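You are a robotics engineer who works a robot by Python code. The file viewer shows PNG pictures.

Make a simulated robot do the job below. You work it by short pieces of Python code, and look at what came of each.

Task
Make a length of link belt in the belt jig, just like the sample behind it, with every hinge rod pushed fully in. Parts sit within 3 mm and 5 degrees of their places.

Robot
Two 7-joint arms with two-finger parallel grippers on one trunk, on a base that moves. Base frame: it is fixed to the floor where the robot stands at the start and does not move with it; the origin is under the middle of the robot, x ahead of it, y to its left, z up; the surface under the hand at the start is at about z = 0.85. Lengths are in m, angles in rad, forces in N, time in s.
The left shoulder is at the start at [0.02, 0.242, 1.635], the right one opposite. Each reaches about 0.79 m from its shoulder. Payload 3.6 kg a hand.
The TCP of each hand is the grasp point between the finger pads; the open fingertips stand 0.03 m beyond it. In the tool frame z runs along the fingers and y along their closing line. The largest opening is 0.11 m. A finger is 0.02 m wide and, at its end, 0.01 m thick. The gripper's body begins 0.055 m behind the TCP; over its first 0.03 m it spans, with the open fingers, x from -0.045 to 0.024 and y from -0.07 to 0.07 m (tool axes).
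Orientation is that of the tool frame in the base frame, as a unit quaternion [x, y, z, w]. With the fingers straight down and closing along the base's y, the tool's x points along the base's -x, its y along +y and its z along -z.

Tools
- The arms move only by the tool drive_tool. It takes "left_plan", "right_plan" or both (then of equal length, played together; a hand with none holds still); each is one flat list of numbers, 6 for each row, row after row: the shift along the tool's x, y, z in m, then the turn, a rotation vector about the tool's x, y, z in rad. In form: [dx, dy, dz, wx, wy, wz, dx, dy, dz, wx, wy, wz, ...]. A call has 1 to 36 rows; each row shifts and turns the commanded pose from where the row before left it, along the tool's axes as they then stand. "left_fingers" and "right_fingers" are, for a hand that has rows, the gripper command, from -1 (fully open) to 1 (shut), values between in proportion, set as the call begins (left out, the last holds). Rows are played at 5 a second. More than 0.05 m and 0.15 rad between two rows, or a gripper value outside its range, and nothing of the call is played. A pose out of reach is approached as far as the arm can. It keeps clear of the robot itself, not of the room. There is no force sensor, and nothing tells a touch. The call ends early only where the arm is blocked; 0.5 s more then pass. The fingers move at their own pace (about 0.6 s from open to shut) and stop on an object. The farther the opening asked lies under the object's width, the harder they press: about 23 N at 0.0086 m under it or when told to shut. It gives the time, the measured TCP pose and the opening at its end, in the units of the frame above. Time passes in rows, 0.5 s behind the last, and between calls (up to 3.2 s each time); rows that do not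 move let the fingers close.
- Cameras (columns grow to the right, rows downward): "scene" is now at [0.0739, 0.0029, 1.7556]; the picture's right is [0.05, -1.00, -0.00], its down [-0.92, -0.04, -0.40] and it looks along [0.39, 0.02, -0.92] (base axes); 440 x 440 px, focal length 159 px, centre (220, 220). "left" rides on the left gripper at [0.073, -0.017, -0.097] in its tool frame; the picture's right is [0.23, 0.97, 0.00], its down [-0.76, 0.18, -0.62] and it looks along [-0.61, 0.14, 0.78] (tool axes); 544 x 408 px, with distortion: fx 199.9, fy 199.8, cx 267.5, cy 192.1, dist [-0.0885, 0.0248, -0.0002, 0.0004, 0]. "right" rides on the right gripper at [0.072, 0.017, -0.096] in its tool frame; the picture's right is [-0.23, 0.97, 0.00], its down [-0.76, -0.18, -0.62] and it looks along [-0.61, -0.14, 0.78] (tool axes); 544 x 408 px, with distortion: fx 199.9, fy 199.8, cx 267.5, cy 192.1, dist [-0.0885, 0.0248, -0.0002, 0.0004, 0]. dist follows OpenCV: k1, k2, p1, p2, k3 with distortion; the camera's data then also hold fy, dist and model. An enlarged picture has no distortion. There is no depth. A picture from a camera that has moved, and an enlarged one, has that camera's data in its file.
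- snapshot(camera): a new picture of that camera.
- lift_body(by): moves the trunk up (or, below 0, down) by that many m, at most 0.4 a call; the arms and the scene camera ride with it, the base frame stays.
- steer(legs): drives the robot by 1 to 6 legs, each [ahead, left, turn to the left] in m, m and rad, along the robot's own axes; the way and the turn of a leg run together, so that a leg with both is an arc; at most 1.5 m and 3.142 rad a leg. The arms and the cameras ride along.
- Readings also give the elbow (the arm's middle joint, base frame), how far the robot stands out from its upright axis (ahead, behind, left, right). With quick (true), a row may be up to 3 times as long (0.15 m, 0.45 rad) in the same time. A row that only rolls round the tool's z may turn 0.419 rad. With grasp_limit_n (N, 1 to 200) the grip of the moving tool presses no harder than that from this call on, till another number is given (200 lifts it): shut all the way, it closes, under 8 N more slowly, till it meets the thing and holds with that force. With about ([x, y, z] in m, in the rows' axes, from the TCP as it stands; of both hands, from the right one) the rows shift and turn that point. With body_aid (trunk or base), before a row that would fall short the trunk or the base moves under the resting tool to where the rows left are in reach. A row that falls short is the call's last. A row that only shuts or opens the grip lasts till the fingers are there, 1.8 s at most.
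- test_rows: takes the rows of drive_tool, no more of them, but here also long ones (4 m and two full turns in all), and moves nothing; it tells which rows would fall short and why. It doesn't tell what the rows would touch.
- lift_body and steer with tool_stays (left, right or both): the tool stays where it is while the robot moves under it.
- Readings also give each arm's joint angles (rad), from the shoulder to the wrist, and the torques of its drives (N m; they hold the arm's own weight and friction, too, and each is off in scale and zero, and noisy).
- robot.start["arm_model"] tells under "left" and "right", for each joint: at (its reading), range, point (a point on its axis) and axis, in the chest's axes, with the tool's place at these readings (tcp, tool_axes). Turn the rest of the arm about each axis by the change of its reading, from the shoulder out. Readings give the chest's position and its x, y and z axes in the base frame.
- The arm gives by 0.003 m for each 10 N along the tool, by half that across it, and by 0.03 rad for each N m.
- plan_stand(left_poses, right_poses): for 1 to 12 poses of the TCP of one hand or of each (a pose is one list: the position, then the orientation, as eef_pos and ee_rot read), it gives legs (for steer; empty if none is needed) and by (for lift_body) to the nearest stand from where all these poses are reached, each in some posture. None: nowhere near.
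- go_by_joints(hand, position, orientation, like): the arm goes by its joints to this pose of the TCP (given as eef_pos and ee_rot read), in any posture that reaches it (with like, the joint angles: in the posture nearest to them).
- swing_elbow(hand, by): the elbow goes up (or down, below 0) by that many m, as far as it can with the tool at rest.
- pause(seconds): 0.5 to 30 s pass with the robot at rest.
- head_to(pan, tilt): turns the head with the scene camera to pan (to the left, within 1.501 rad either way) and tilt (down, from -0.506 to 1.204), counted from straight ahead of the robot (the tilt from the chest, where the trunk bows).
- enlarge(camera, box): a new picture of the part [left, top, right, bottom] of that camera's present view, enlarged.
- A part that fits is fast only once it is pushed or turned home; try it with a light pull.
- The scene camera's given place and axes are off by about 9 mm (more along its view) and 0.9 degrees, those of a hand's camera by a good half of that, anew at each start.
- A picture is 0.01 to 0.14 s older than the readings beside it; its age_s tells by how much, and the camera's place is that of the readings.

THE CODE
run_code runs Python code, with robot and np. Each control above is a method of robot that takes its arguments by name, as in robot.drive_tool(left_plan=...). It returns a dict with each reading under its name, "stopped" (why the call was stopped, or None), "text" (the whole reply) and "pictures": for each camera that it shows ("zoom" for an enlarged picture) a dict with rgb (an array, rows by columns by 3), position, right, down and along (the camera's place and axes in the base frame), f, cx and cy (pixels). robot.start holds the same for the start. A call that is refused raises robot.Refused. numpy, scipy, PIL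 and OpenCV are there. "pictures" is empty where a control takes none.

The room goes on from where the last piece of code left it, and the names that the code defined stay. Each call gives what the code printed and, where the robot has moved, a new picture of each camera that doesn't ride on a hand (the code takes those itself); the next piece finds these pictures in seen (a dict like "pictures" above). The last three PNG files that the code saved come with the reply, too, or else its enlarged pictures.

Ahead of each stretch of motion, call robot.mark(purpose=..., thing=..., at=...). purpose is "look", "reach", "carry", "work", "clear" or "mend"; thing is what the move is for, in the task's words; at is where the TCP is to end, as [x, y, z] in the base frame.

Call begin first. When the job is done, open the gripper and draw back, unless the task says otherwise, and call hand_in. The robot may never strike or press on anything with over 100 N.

Request:
begin()

```text
The code runs in /workdir/runs/start0.
time: 0.0
left_eef_pos: [0.4011, 0.0913, 1.177]
left_ee_rot: [0.0, 1.0, 0.001, 0.0]
left_width: 0.1098
left_joint angles: [0.279, -0.122, -0.346, 1.443, 0.744, -2.173, 1.124]
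left_joint torques: [9.73, -4.67, -0.1, 7.02, -0.02, -0.08, -0.02]
left_elbow: [0.1313, 0.1934, 1.3472]
right_eef_pos: [0.3325, -0.2432, 1.198]
right_ee_rot: [0.0, 1.0, 0.0, 0.0]
right_width: 0.1099
right_joint angles: [0.089, 0.445, -0.384, 1.894, 1.255, -2.234, 1.286]
right_joint torques: [8.64, 3.4, 2.56, 5.88, -0.05, 0.06, -0.02]
right_elbow: [0.0733, -0.3648, 1.3522]
trunk travel left (down, up): [-0.749, 0.015]
robot x, y, heading: [0.0023, -0.0007, 0.002]
stands out: [0.459, 0.27, 0.301, 0.438]
chest position: [0.0003, -0.0004, 1.6355]
chest axes: [[1.0, 0.0, 0.0001], [0.0, 1.0, 0.0001], [-0.0001, -0.0001, 1.0]]
head pan, tilt: [0.049, 1.164]
at 0 s; pictures: scene
```

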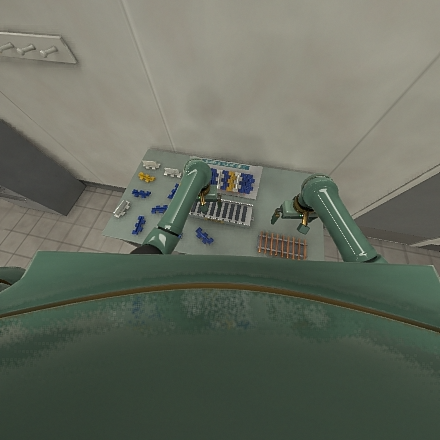

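```python
from PIL import Image
import cv2
print(robot.start.keys())
print(robot.start['arm_model'])
r=robot.enlarge(camera="scene", box=[100,130,330,280])
z=r['pictures']['zoom']; print({k:v for k,v in z.items() if k!='rgb'}, z['rgb'].shape)
Image.fromarray(z['rgb']).save('z0.png')
for c in ['left','right']:
    r=robot.snapshot(camera=c)
    p=r['pictures'][c]; print({k:v for k,v in p.items() if k!='rgb'})
    Image.fromarray(p['rgb']).save(c+'0.png')
```

```text
dict_keys(['stopped', 'text', 'time', 'left_eef_pos', 'left_ee_rot', 'left_width', 'left_joint angles', 'left_joint torques', 'left_elbow', 'right_eef_pos', 'right_ee_rot', 'right_width', 'right_joint angles', 'right_joint torques', 'right_elbow', 'trunk travel left (down, up)', 'robot x, y, heading', 'stands out', 'chest position', 'chest axes', 'head pan, tilt', 'pictures', 'arm_model'])
{'left': {'at': [0.27925, -0.12165, -0.34575, 1.44269, 0.74403, -2.17381, 1.12312], 'range': [[-1.15192, 2.96706], [-0.40143, 2.56563], [-2.56563, 2.56563], [0.03491, 2.51327], [-2.86234, 2.86234], [-2.86234, 2.86234], [-3.00197, 3.00197]], 'point': [[0.0195, 0.1738, 0.0002], [0.0195, 0.2419, 0.0002], [0.0452, 0.2305, -0.0891], [0.131, 0.1942, -0.2887], [0.2204, 0.1597, -0.3013], [0.4007, 0.0913, -0.2671], [0.4007, 0.0913, -0.3221]], 'axis': [[0.0, -1.0, 0.0001], [0.9612, 0.0, 0.2758], [-0.2738, 0.1215, 0.9541], [-0.3573, -0.9338, 0.0164], [-0.9206, 0.3492, -0.1748], [-0.7805, -0.3748, 0.5004], [0.0003, 0.0, 1.0]], 'slides': [False, False, False, False, False, False, False], 'tcp': [0.4007, 0.0913, -0.4571], 'tool_axes': [[-1.0, -0.0001, 0.0003], [-0.0001, 1.0, 0.0], [-0.0003, 0.0, -1.0]]}, 'right': {'at': [0.08849, 0.44523, -0.38467, 1.89386, 1.25454, -2.23402, 1.28613], 'range': [[-1.15192, 2.96706], [-0.40143, 2.56563],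 [-2.56563, 2.56563], [0.03491, 2.51327], [-2.86234, 2.86234], [-2.86234, 2.86234], [-3.00197, 3.00197]], 'point': [[0.0195, -0.1735, 0.0003], [0.0195, -0.2416, 0.0003], [0.027, -0.2819, -0.0839], [0.0719, -0.3661, -0.2825], [0.1623, -0.3326, -0.2887], [0.3315, -0.243, -0.2474], [0.3314, -0.243, -0.3024]], 'axis': [[0.0, -1.0, 0.0001], [-0.9961, 0.0, -0.0887], [0.0801, -0.4308, -0.8989], [0.3384, -0.8365, 0.431], [0.8637, 0.458, 0.2106], [0.8306, -0.2439, -0.5007], [-0.0008, -0.0005, -1.0]], 'slides': [False, False, False, False, False, False, False], 'tcp': [0.3313, -0.243, -0.4374], 'tool_axes': [[-1.0, 0.0005, 0.0008], [0.0005, 1.0, -0.0005], [-0.0008, -0.0005, -1.0]]}}
{'position': array([0.0739, 0.0029, 1.7556]), 'right': array([ 4.820e-02, -9.988e-01, -1.000e-04]), 'down': array([-0.9175, -0.0443, -0.3954]), 'along': array([ 0.3949,  0.0192, -0.9185]), 'f': 304.3, 'cx': 229.6, 'cy': 248.7, 'age_s': 0.019} (440, 440, 3)
{'position': array([0.3298, 0.0746, 1.2759]), 'right': array([-2.260e-01,  9.741e-01,  2.000e-04]), 'down': array([0.762 , 0.1766, 0.623 ]), 'along': array([ 0.6068,  0.1409, -0.7822]), 'f': 199.9, 'cx': 267.5, 'cy': 192.1, 'fy': 199.8, 'dist': array([-0.0885,  0.0248, -0.0002,  0.0004,  0.    ]), 'model': 'radial', 'age_s': 0.031}
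{'position': array([ 0.261 , -0.2258,  1.2935]), 'right': array([ 2.282e-01,  9.736e-01, -6.000e-04]), 'down': array([ 0.762 , -0.1783,  0.6225]), 'along': array([ 0.606 , -0.1425, -0.7826]), 'f': 199.9, 'cx': 267.5, 'cy': 192.1, 'fy': 199.8, 'dist': array([-0.0885,  0.0248, -0.0002,  0.0004,  0.    ]), 'model': 'radial', 'age_s': 0.045}
at 0 s; pictures: z0.png, left0.png, right0.png
```

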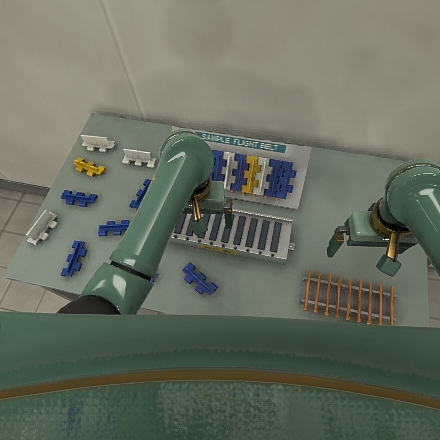

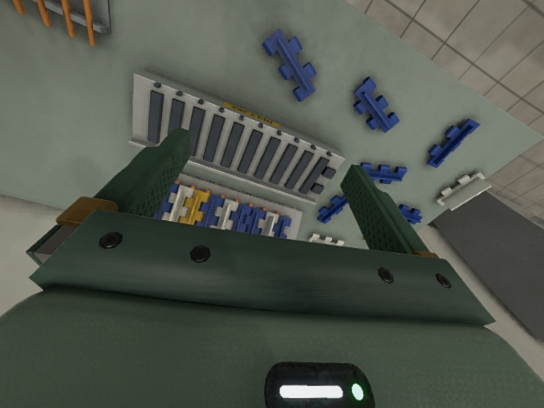

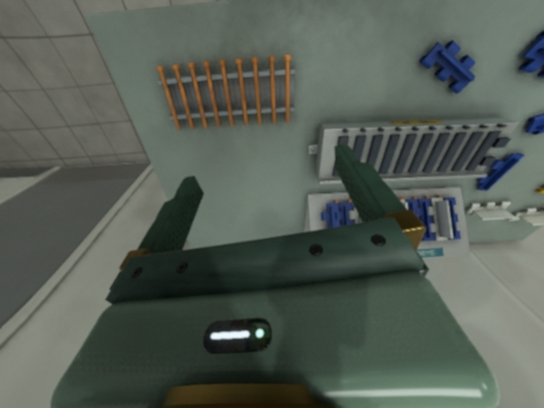

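```python
def zoom(cam, box, name=None, scale=2):
    r=robot.enlarge(camera=cam, box=box)
    z=r['pictures']['zoom']
    if name:
        im=Image.fromarray(z['rgb'])
        if scale!=1: im=im.resize((im.width*scale, im.height*scale), Image.LANCZOS)
        im.save(name)
    return z
zs=zoom('scene',[190,150,264,224],'a.png')
zj=zoom('scene',[184,180,260,256],'b.png')
zr=zoom('scene',[246,210,320,284],'c.png')
```

```text
at 0 s; pictures: a.png, b.png, c.png
```

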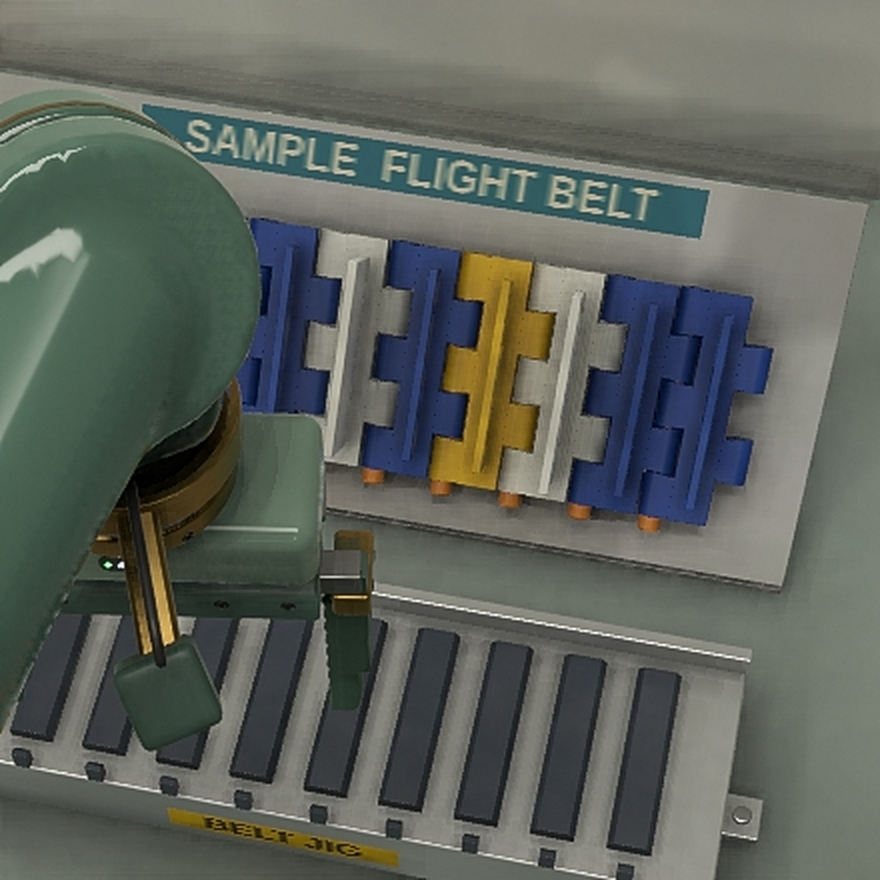

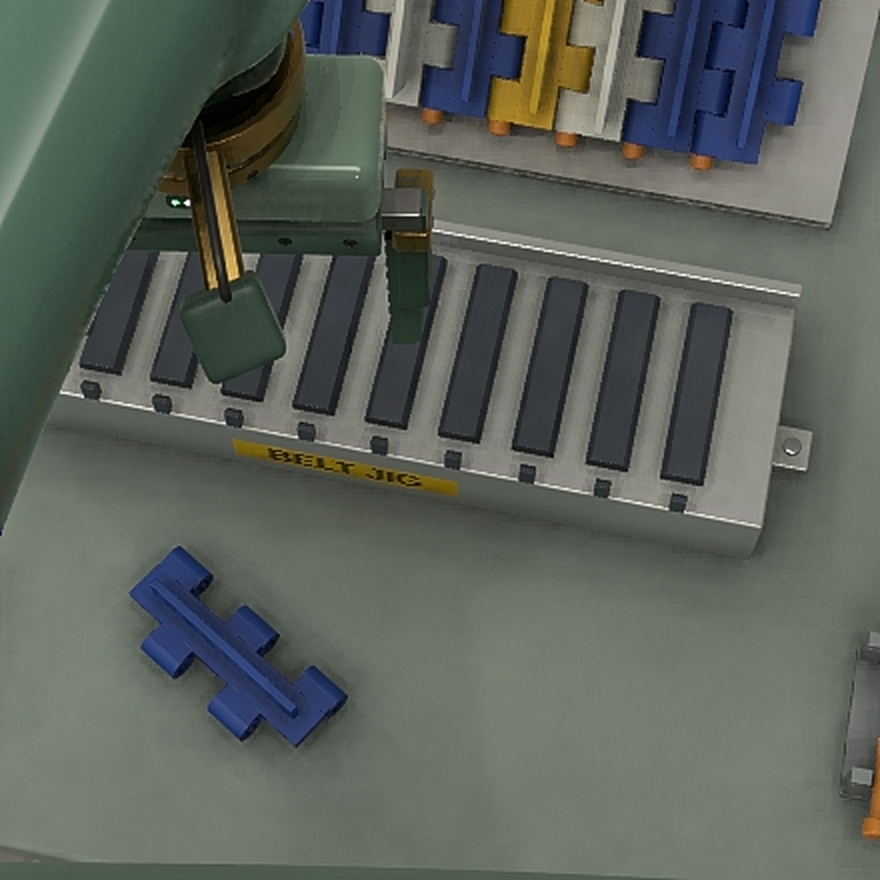

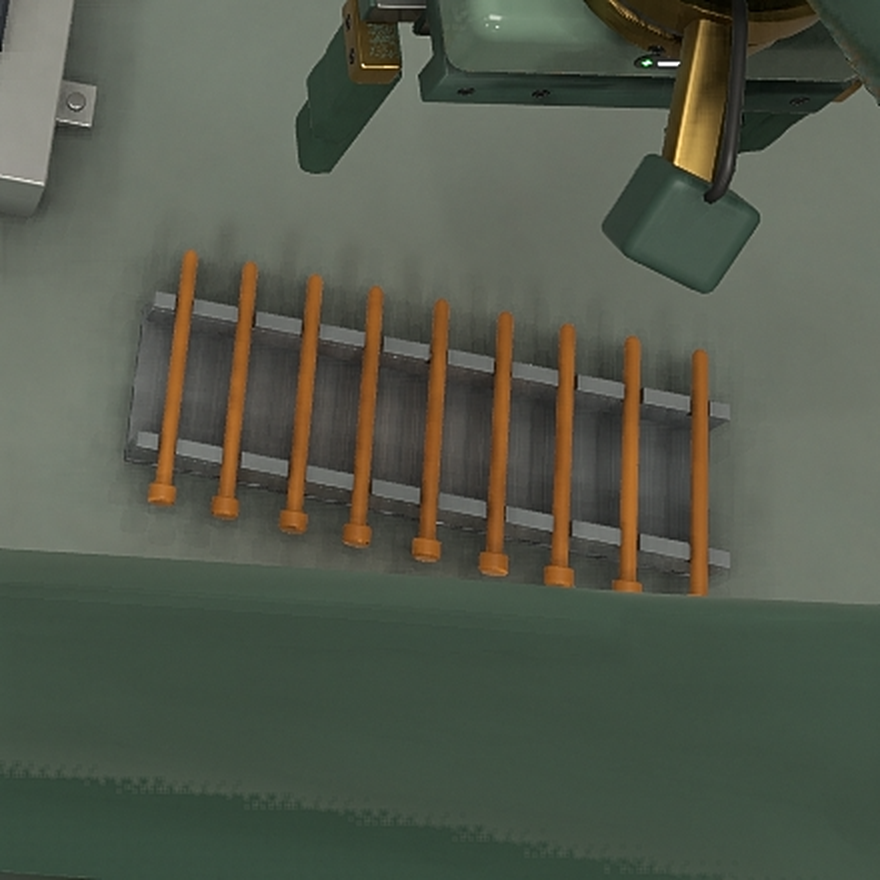

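```python
za=zoom('scene',[125,150,199,224],'a.png')
zb=zoom('scene',[100,185,174,259],'b.png')
zc=zoom('right',[290,100,544,290],'c.png')
print({k:v for k,v in zc.items() if k!='rgb'}, zc['rgb'].shape)
```

```text
{'position': array([ 0.261 , -0.2258,  1.2935]), 'right': array([ 2.282e-01,  9.736e-01, -6.000e-04]), 'down': array([ 0.762 , -0.1783,  0.6225]), 'along': array([ 0.606 , -0.1425, -0.7826]), 'f': 394.5, 'cx': -44.5, 'cy': 198.5, 'age_s': 0.045} (410, 544, 3)
at 0 s; pictures: a.png, b.png, c.png
```

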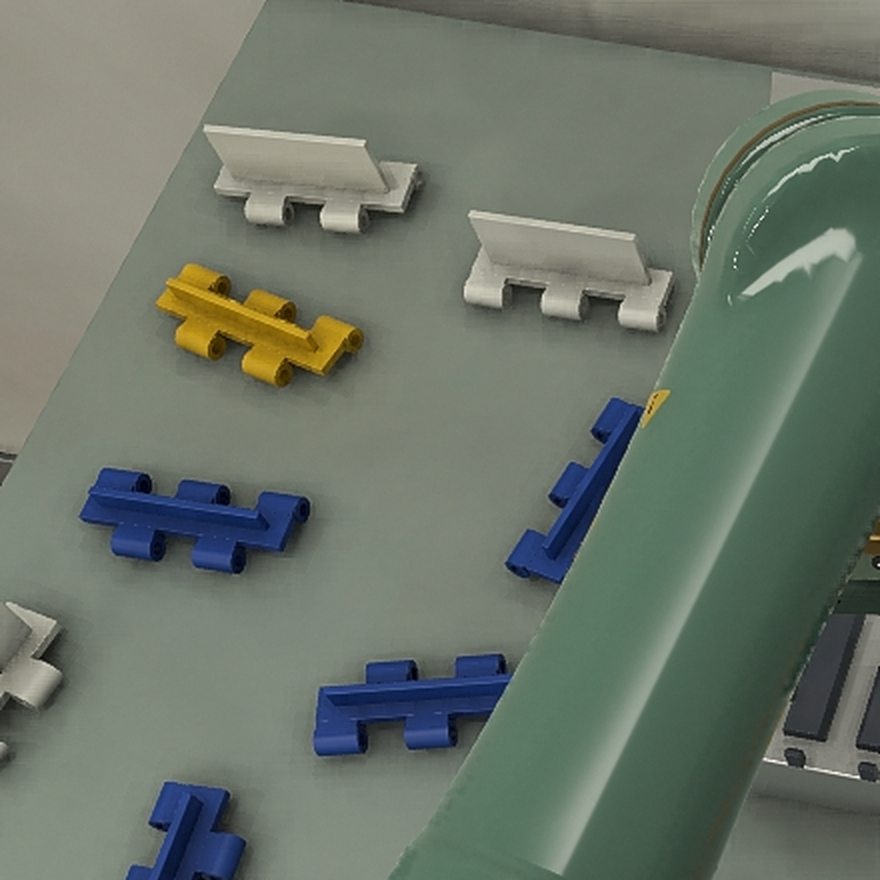

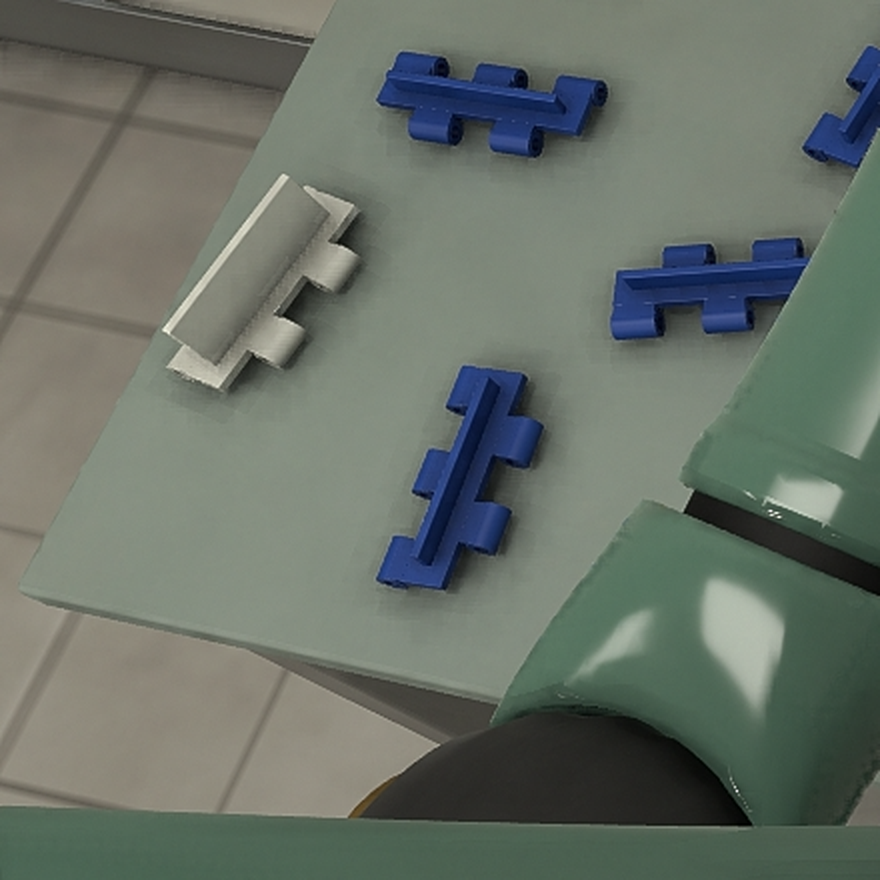

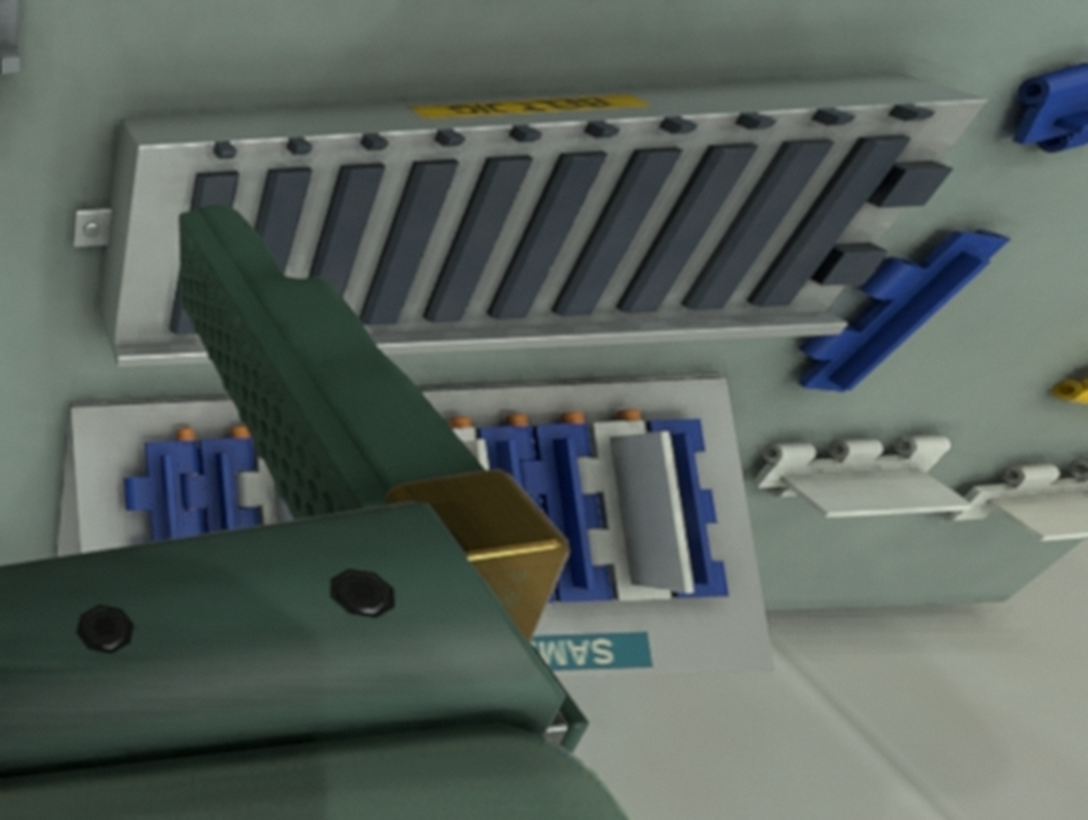

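```python
zl1=zoom('left',[150,150,320,270],'a.png')
zl2=zoom('left',[250,100,410,250],'b.png')
zl3=zoom('left',[320,50,510,240],'c.png')
```

```text
at 0 s; pictures: a.png, b.png, c.png
```

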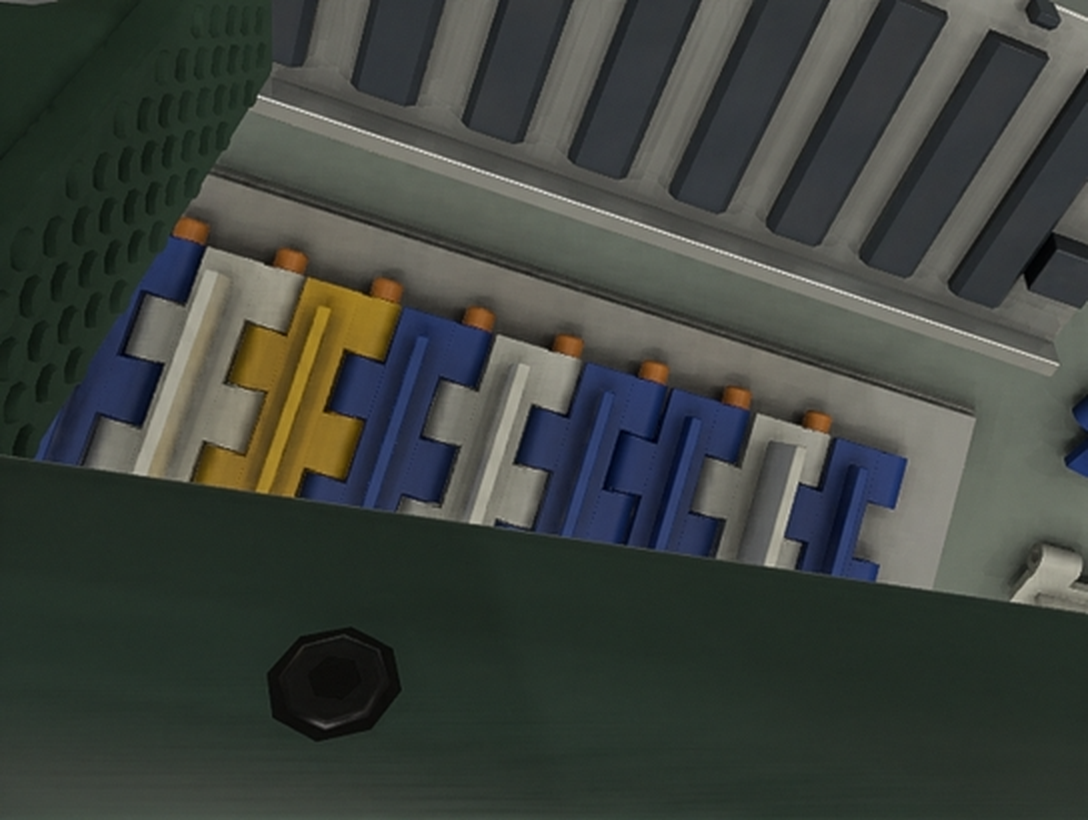

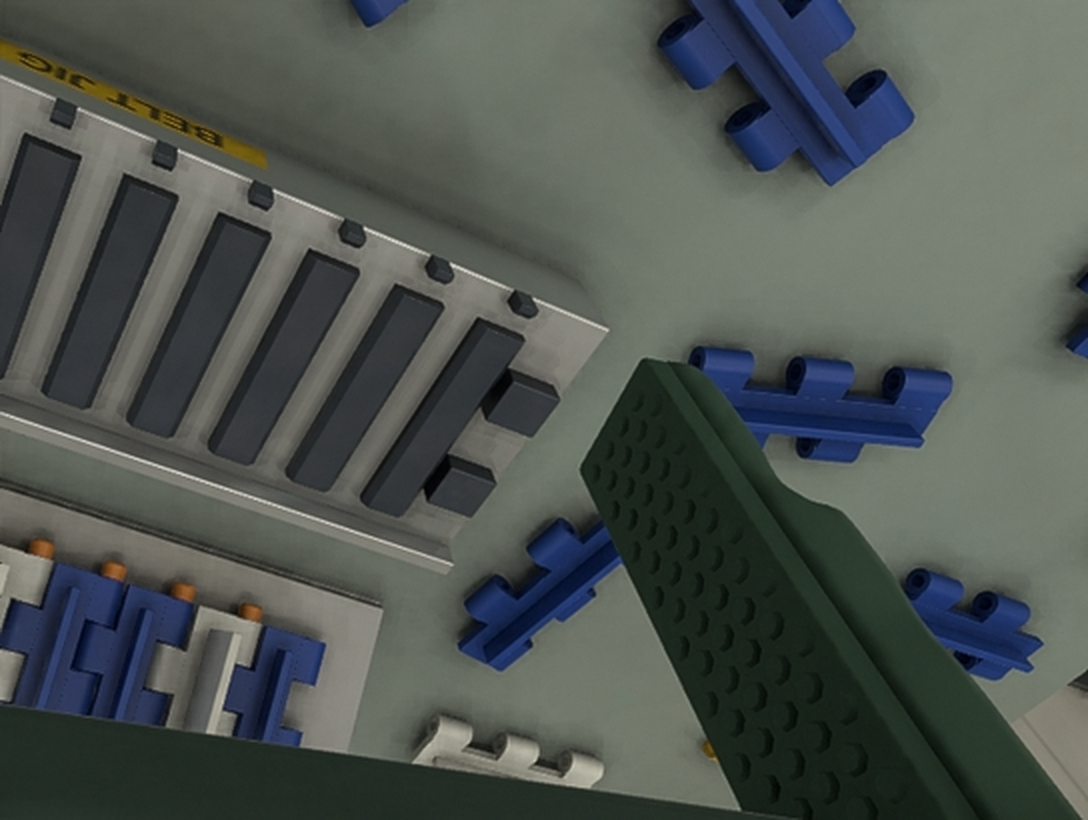

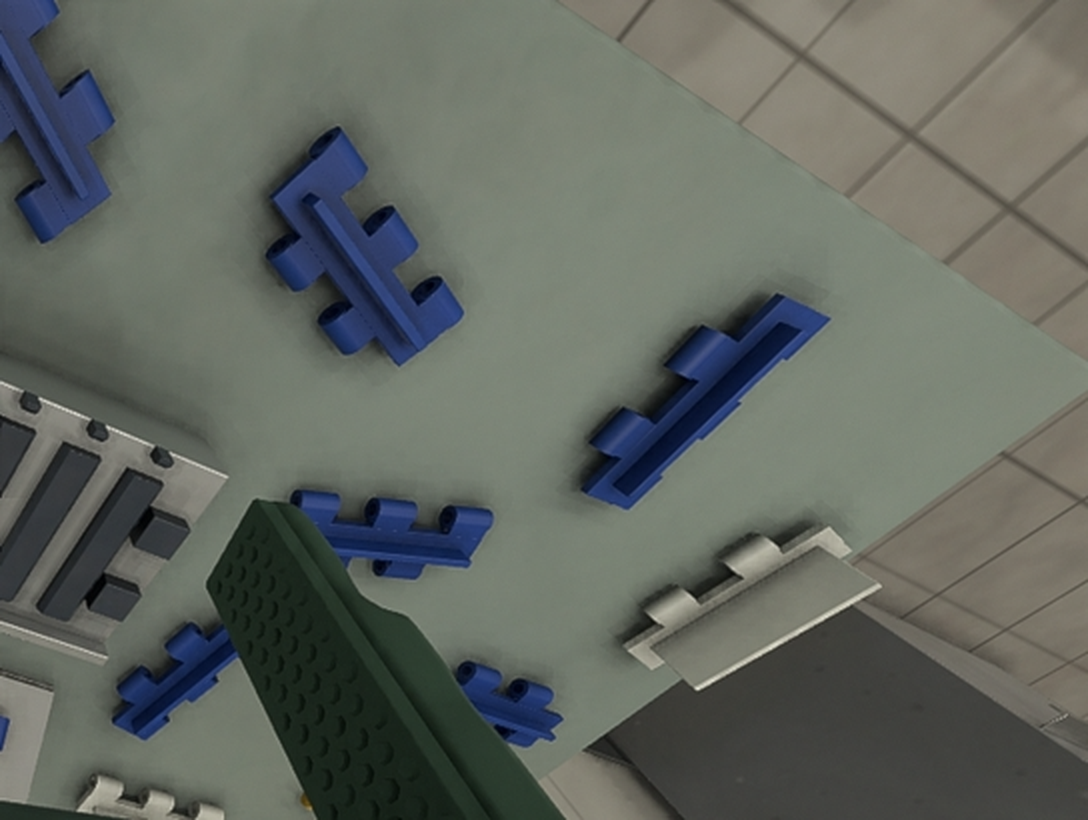

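```python
import pickle, os
from scipy.spatial.transform import Rotation as Rot
from scipy.optimize import least_squares
np.set_printoptions(precision=4, suppress=True, linewidth=150)
def camR(p):
    R=np.array([p['right'],p['down'],p['along']],float).T
    u,s,vt=np.linalg.svd(R); return u@vt
def proj(p,X):
    X=np.atleast_2d(X); Y=(X-p['position'])@camR(p)
    x=Y[:,0]/Y[:,2]; y=Y[:,1]/Y[:,2]
    if 'dist' in p:
        k1,k2,p1,p2,k3=p['dist']; r2=x*x+y*y; d=1+k1*r2+k2*r2*r2+k3*r2**3
        x,y=x*d+2*p1*x*y+p2*(r2+2*x*x), y*d+p1*(r2+2*y*y)+2*p2*x*y
    return np.c_[p['f']*x+p['cx'], p.get('fy',p['f'])*y+p['cy']]
def ray(p,uv):
    uv=np.atleast_2d(np.array(uv,float))
    if 'dist' in p:
        K=np.array([[p['f'],0,p['cx']],[0,p['fy'],p['cy']],[0,0,1]])
        xy=cv2.undistortPoints(uv.reshape(-1,1,2),K,np.array(p['dist'],float)).reshape(-1,2)
    else: xy=(uv-[p['cx'],p['cy']])/p['f']
    d=np.c_[xy,np.ones(len(xy))]@camR(p).T
    return d/np.linalg.norm(d,axis=1,keepdims=True)
def onz(p,uv,z):
    d=ray(p,uv); t=(z-p['position'][2])/d[:,2]; return p['position']+d*t[:,None]
def tri(obs):
    A=np.zeros((3,3)); b=np.zeros(3)
    for p,uv in obs:
        d=ray(p,uv)[0]; M=np.eye(3)-np.outer(d,d); A+=M; b+=M@p['position']
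    X=np.linalg.solve(A,b)
    return X,[np.linalg.norm(np.cross(X-p['position'],ray(p,uv)[0])) for p,uv in obs]
# jig features: near-left top corner, near-right top corner
print(onz(zj,[[760/2,526/2]],0.88), onz(zj,[[755/2,555/2]],0.85))
print('jig NR top',tri([(zj,[760/2,526/2]),(zc,[140/2,146/2])]))
print('jig bolt',tri([(zj,[792/2,446/2]),(zc,[92/2,227/2])]))
print('jig wall R',tri([(zj,[800/2,294/2]),(zc,[118/2,358/2])]))
print('jig NL top',tri([(zl2,[608/2,328/2]),(zc,[984/2,100/2])]))
print('sample plate NR',tri([(zj,[832/2,222/2]),(zc,[72/2,408/2])]))
print('sample plate NL',tri([(zl2,[382/2,605/2]),(zc,[725/2,379/2])]))
for nm,p,pts in [('za',za,[(315,190),(565,290),(260,325),(195,520),(585,490),(420,705)]),('zb',zb,[(265,290),(465,480)]),('zj',zj,[(238,645)]),('zl3',zl3,[(365,245)]),('zr',zr,[(192,252),(162,495),(700,352),(494,565)])]:
    print(nm, onz(p,np.array(pts)/2,0.862))
```

```text
[[ 0.424  -0.1554  0.88  ]] [[ 0.4195 -0.1578  0.85  ]]
jig NR top (array([ 0.4177, -0.15  ,  0.9165]), [np.float64(0.007800862234421293), np.float64(0.007800862234421348)])
jig bolt (array([ 0.4705, -0.1726,  0.8923]), [np.float64(0.006128564382947336), np.float64(0.006128564382947172)])
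jig wall R (array([ 0.5325, -0.1708,  0.936 ]), [np.float64(0.004033338569387739), np.float64(0.004033338569387379)])
jig NL top (array([0.5201, 0.3053, 0.8602]), [np.float64(0.008207231140393727), np.float64(0.008207231140393538)])
sample plate NR (array([ 0.5969, -0.197 ,  0.8979]), [np.float64(0.0026999787967435422), np.float64(0.002699978796743466)])
sample plate NL (array([0.7383, 0.2812, 0.8243]), [np.float64(0.005403104745634566), np.float64(0.0054031047456344575)])
za [[0.8553 0.5321 0.862 ]
 [0.7882 0.3693 0.862 ]
 [0.7546 0.5422 0.862 ]
 [0.6213 0.5476 0.862 ]
 [0.6511 0.3351 0.862 ]
 [0.5134 0.4006 0.862 ]]
zb [[0.5011 0.6397 0.862 ]
 [0.3994 0.507  0.862 ]]
zj [[0.3536 0.1072 0.862 ]]
zl3 [[0.3801 0.3117 0.862 ]]
zr [[ 0.398  -0.2318  0.862 ]
 [ 0.2751 -0.2108  0.862 ]
 [ 0.3581 -0.4767  0.862 ]
 [ 0.2497 -0.364   0.862 ]]
at 0 s; pictures: none, as the robot has not moved
```

```python
print({k:v for k,v in robot.start.items() if k not in('pictures','arm_model','text')})
s0=robot.start['pictures']['scene']
print(onz(s0,[[103,234],[149,147],[330,176],[323,258]],0.85))
print(onz(zb,[[11,296]],0.85), onz(za,[[135,0]],0.85))
dn=[0,1,0,0]
for P in [[[0.48,0.18,0.92],[0.46,-0.1,0.92]],[[0.855,0.53,0.89]],[[0.75,0.54,0.87]],[[0.5,0.64,0.89]],[[0.35,0.1,0.87]],[[0.855,0.53,0.89],[0.48,0.18,0.92],[0.46,-0.1,0.92]]]:
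    r=robot.plan_stand(left_poses=[p+dn for p in P]); print(P, r['text'])
r=robot.plan_stand(right_poses=[[0.32,-0.22,0.88]+dn,[0.3,-0.47,0.88]+dn,[0.38,0.18,0.92]+dn]); print(r['text'])
zz=zoom('scene',[0,60,440,330],'a.png')
```

```text
{'stopped': None, 'time': 0.0, 'left_eef_pos': [0.4011, 0.0913, 1.177], 'left_ee_rot': [0.0, 1.0, 0.001, 0.0], 'left_width': 0.1098, 'left_joint angles': [0.279, -0.122, -0.346, 1.443, 0.744, -2.173, 1.124], 'left_joint torques': [9.73, -4.67, -0.1, 7.02, -0.02, -0.08, -0.02], 'left_elbow': [0.1313, 0.1934, 1.3472], 'right_eef_pos': [0.3325, -0.2432, 1.198], 'right_ee_rot': [0.0, 1.0, 0.0, 0.0], 'right_width': 0.1099, 'right_joint angles': [0.089, 0.445, -0.384, 1.894, 1.255, -2.234, 1.286], 'right_joint torques': [8.64, 3.4, 2.56, 5.88, -0.05, 0.06, -0.02], 'right_elbow': [0.0733, -0.3648, 1.3522], 'trunk travel left (down, up)': [-0.749, 0.015], 'robot x, y, heading': [0.0023, -0.0007, 0.002], 'stands out': [0.459, 0.27, 0.301, 0.438], 'chest position': [0.0003, -0.0004, 1.6355], 'chest axes': [[1.0, 0.0, 0.0001], [0.0, 1.0, 0.0001], [-0.0001, -0.0001, 1.0]], 'head pan, tilt': [0.049, 1.164]}
[[ 0.3387  0.7152  0.85  ]
 [ 1.0499  0.5991  0.85  ]
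 [ 0.8371 -0.7347  0.85  ]
 [ 0.259  -0.5675  0.85  ]]
[[0.3335 0.7206 0.85  ]] [[1.0187 0.6022 0.85  ]]
[[0.48, 0.18, 0.92], [0.46, -0.1, 0.92]] legs: []
by: -0.6
[[0.855, 0.53, 0.89]] legs: [[0.15, 0.45, 0.0], [0.0, 0.0, -1.047]]
by: -0.4
[[0.75, 0.54, 0.87]] legs: [[0.15, 0.225, 0.0], [0.0, 0.0, -0.524]]
by: -0.4
[[0.5, 0.64, 0.89]] legs: [[0.15, 0.075, 0.0]]
by: -0.4
[[0.35, 0.1, 0.87]] legs: []
by: -0.3
[[0.855, 0.53, 0.89], [0.48, 0.18, 0.92], [0.46, -0.1, 0.92]] legs: [[0.15, 0.3, 0.0], [0.0, 0.0, -1.047]]
by: -0.4
legs: [[0.0, 0.075, 0.0]]
by: -0.5
at 0 s; pictures: scene, a.png
```

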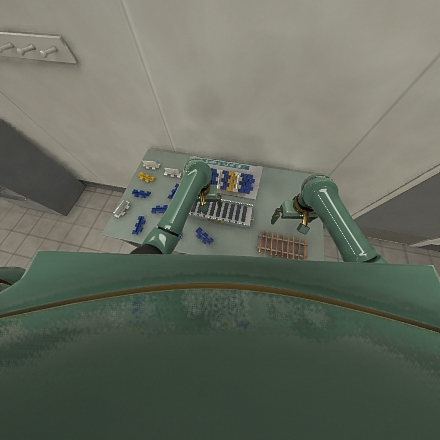

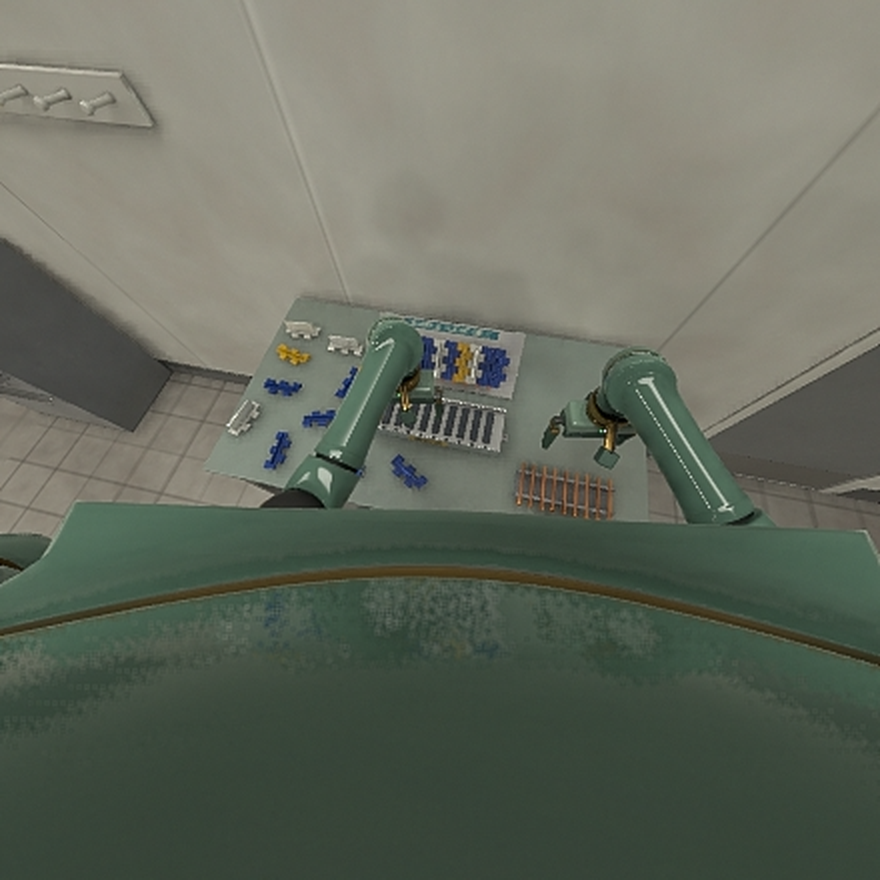

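```python
for P in [[[0.95,0.2,0.9]],[[1.2,0.2,1.0]],[[0.8,0.0,0.9]],[[0.7,0.0,0.9]],[[0.7,0.24,0.9]],[[0.65,0.24,0.9]],[[0.6,0.24,0.9]],[[0.55,0.24,0.9]],[[0.75,0.24,0.9]],[[0.8,0.24,0.9]],[[0.85,0.24,0.9]]]:
    try:
        r=robot.plan_stand(left_poses=[p+dn for p in P]); print(P, r['text'].replace('\n',' '))
    except robot.Refused as e: print(P,'refused',e)
r=robot.test_rows(left_plan=[-0.2,0.1,0.25,0,0,0]); print(r['text'])
zz=zoom('left',[330,0,544,160],'a.png')
zz=zoom('right',[0,0,260,195],'b.png')
zz=zoom('scene',[90,215,170,275],'c.png')
```

```text
[[0.95, 0.2, 0.9]] legs: None by: None
[[1.2, 0.2, 1.0]] legs: None by: None
[[0.8, 0.0, 0.9]] legs: [[0.075, 0.075, 0.0], [0.0, 0.0, -1.047]] by: -0.5
[[0.7, 0.0, 0.9]] legs: [[0.075, -0.075, 0.0], [0.0, 0.0, -0.524]] by: -0.4
[[0.7, 0.24, 0.9]] legs: [[0.15, 0.0, 0.0], [0.0, 0.0, -0.262]] by: -0.4
[[0.65, 0.24, 0.9]] legs: [[0.15, 0.0, 0.0]] by: -0.4
[[0.6, 0.24, 0.9]] legs: [] by: -0.6
[[0.55, 0.24, 0.9]] legs: [] by: -0.5
[[0.75, 0.24, 0.9]] legs: [[0.075, 0.075, 0.0], [0.0, 0.0, -0.524]] by: -0.5
[[0.8, 0.24, 0.9]] legs: [[0.15, 0.075, 0.0], [0.0, 0.0, -0.524]] by: -0.4
[[0.85, 0.24, 0.9]] legs: [[0.15, 0.15, 0.0], [0.0, 0.0, -1.047]] by: -0.4
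left hand would fall short: row 1 (row 1: the arm is stretched; short by 0.197 m and 0.0 rad; the last pose is in reach with the trunk moved by -0.4 m; with body_aid the robot looks for a place from which the rows are in reach)
at 0 s; pictures: scene, a.png, b.png, c.png
```

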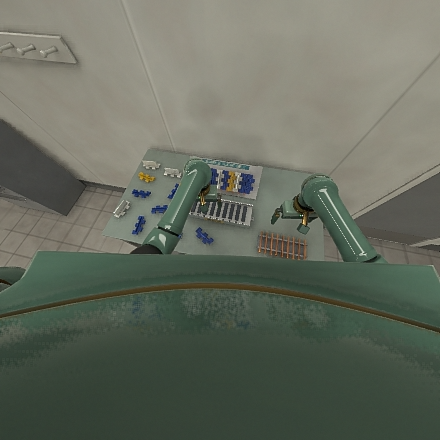

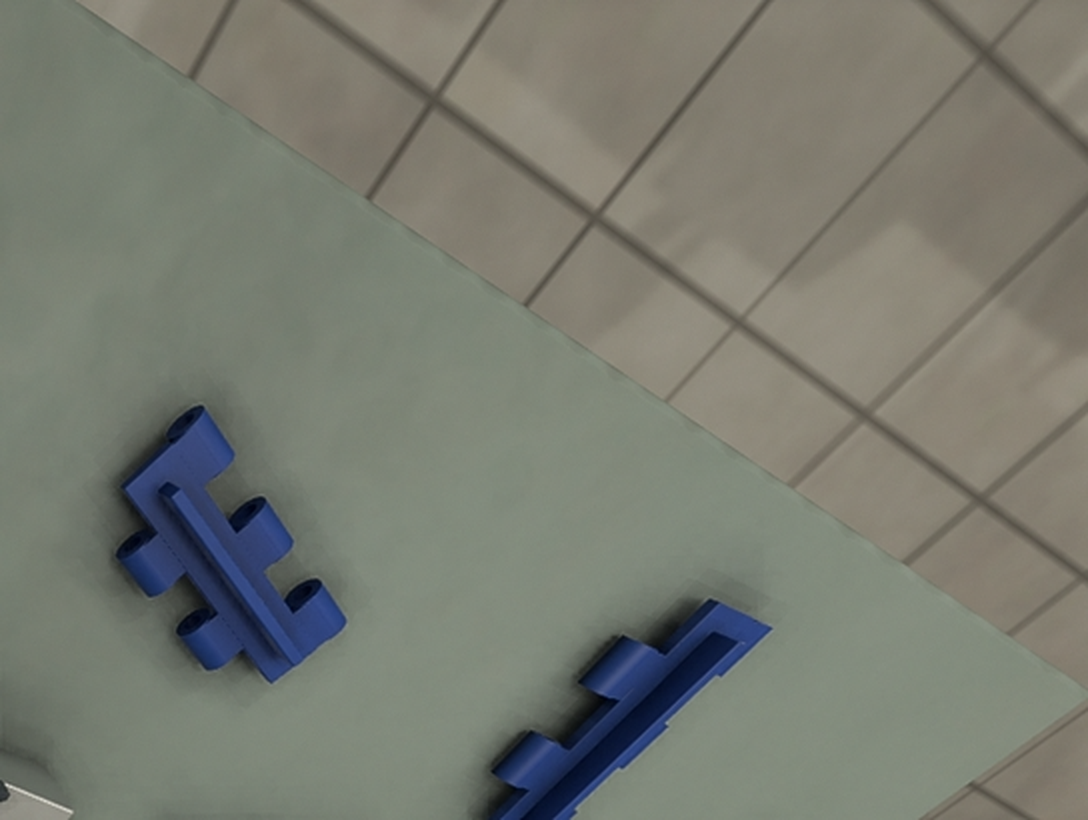

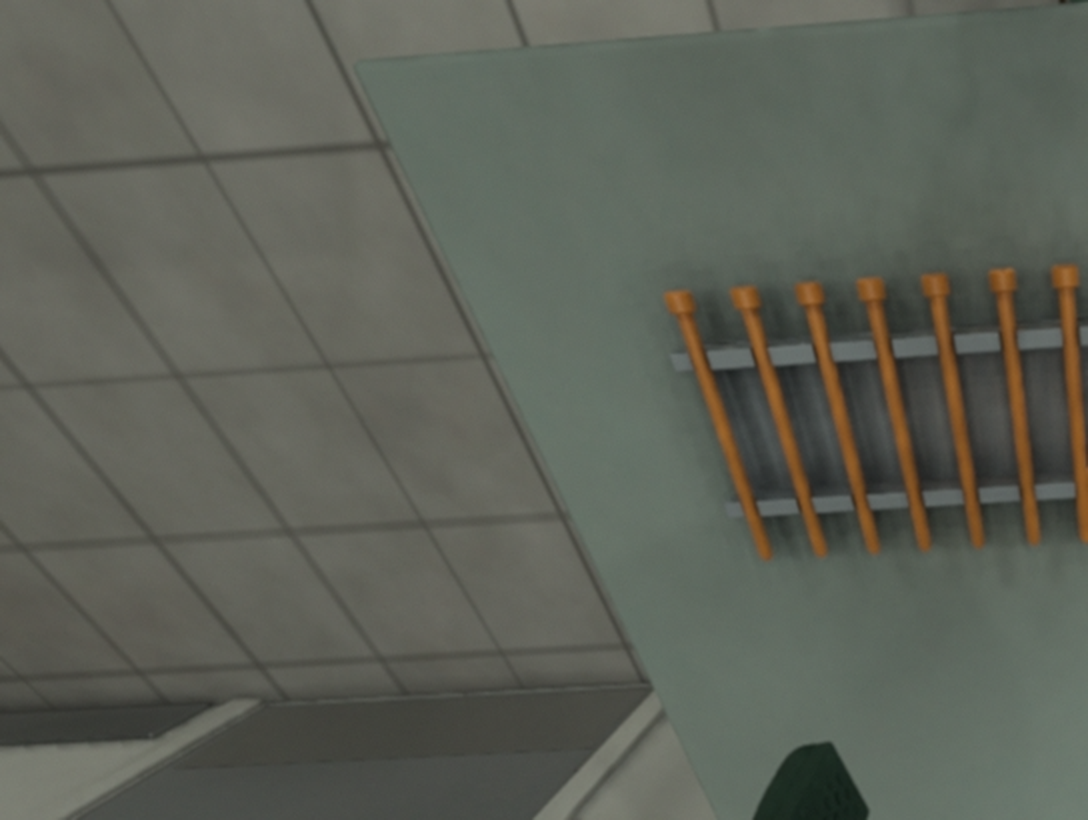

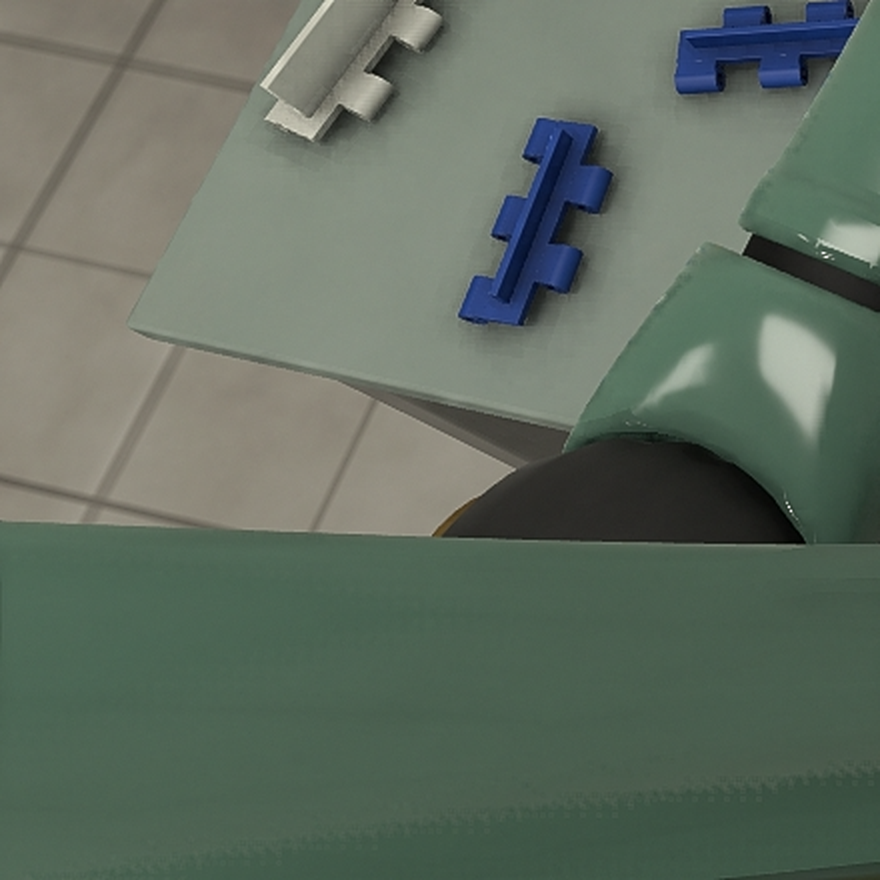

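```python
VIEWS={}   # name -> dict(cam=..., base picture, zooms=[...])
def snap(cam):
    return robot.snapshot(camera=cam)['pictures'][cam]
def tiles(cam, boxes):
    return [robot.enlarge(camera=cam, box=[int(v) for v in b])['pictures']['zoom'] for b in boxes]
def grid(x0,y0,x1,y1,w,h):
    nx=int(np.ceil((x1-x0-w)/(w*0.9)))+1; ny=int(np.ceil((y1-y0-h)/(h*0.9)))+1
    return [[x,y,x+w,y+h] for y in np.linspace(y0,y1-h,max(ny,1)).round() for x in np.linspace(x0,x1-w,max(nx,1)).round()]
import time
t=time.time()
def mosaic(zs_, f=None):
    # merge undistorted zooms from one pose into one pinhole picture
    f=f or float(np.median([z['f'] for z in zs_]))
    ex=np.array([[(-z['cx'])/z['f'],(-z['cy'])/z['f'],(z['rgb'].shape[1]-z['cx'])/z['f'],(z['rgb'].shape[0]-z['cy'])/z['f']] for z in zs_])
    x0,y0=ex[:,:2].min(0); x1,y1=ex[:,2:].max(0)
    W=int((x1-x0)*f); H=int((y1-y0)*f); cx=-x0*f; cy=-y0*f
    acc=np.zeros((H,W,3),np.float32); wt=np.zeros((H,W),np.float32)
    for z in zs_:
        s=f/z['f']; M=np.array([[s,0,cx-s*z['cx']],[0,s,cy-s*z['cy']]])
        h,w=z['rgb'].shape[:2]
        ww=np.minimum.outer(np.minimum(np.arange(h),np.arange(h)[::-1]),np.minimum(np.arange(w),np.arange(w)[::-1])).astype(np.float32).clip(0,20)
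        a=cv2.warpAffine(z['rgb'].astype(np.float32),M,(W,H),flags=cv2.INTER_CUBIC,borderMode=cv2.BORDER_REPLICATE)
        b=cv2.warpAffine(ww,M,(W,H))
        acc+=a*b[...,None]; wt+=b
    im=(acc/np.maximum(wt,1e-6)[...,None]).clip(0,255).astype(np.uint8)
    p={k:zs_[0][k] for k in('position','right','down','along')}; p.update(f=f,cx=cx,cy=cy,rgb=im)
    return p
VIEWS['s0']=mosaic(tiles('scene',grid(96,140,336,270,74,74))); VIEWS['s0']['cam']='scene'
VIEWS['l0']=mosaic(tiles('left',grid(0,0,544,260,136,102)),f=800); VIEWS['l0']['cam']='left'
VIEWS['r0']=mosaic(tiles('right',grid(80,0,544,260,136,102)),f=800); VIEWS['r0']['cam']='right'
print(time.time()-t)
for k,v in VIEWS.items():
    print(k,v['rgb'].shape,v['f'],v['cx'],v['cy']); Image.fromarray(v['rgb']).save(k+'.png')
```

```text
16.38197660446167
s0 (773, 1427, 3) 945.8 737.3 475.7
l0 (1140, 2354, 3) 800 1161.2830295322876 834.6438746438746
r0 (1136, 2014, 3) 800 821.0615711252653 833.5370186158874
at 0 s; pictures: s0.png
```

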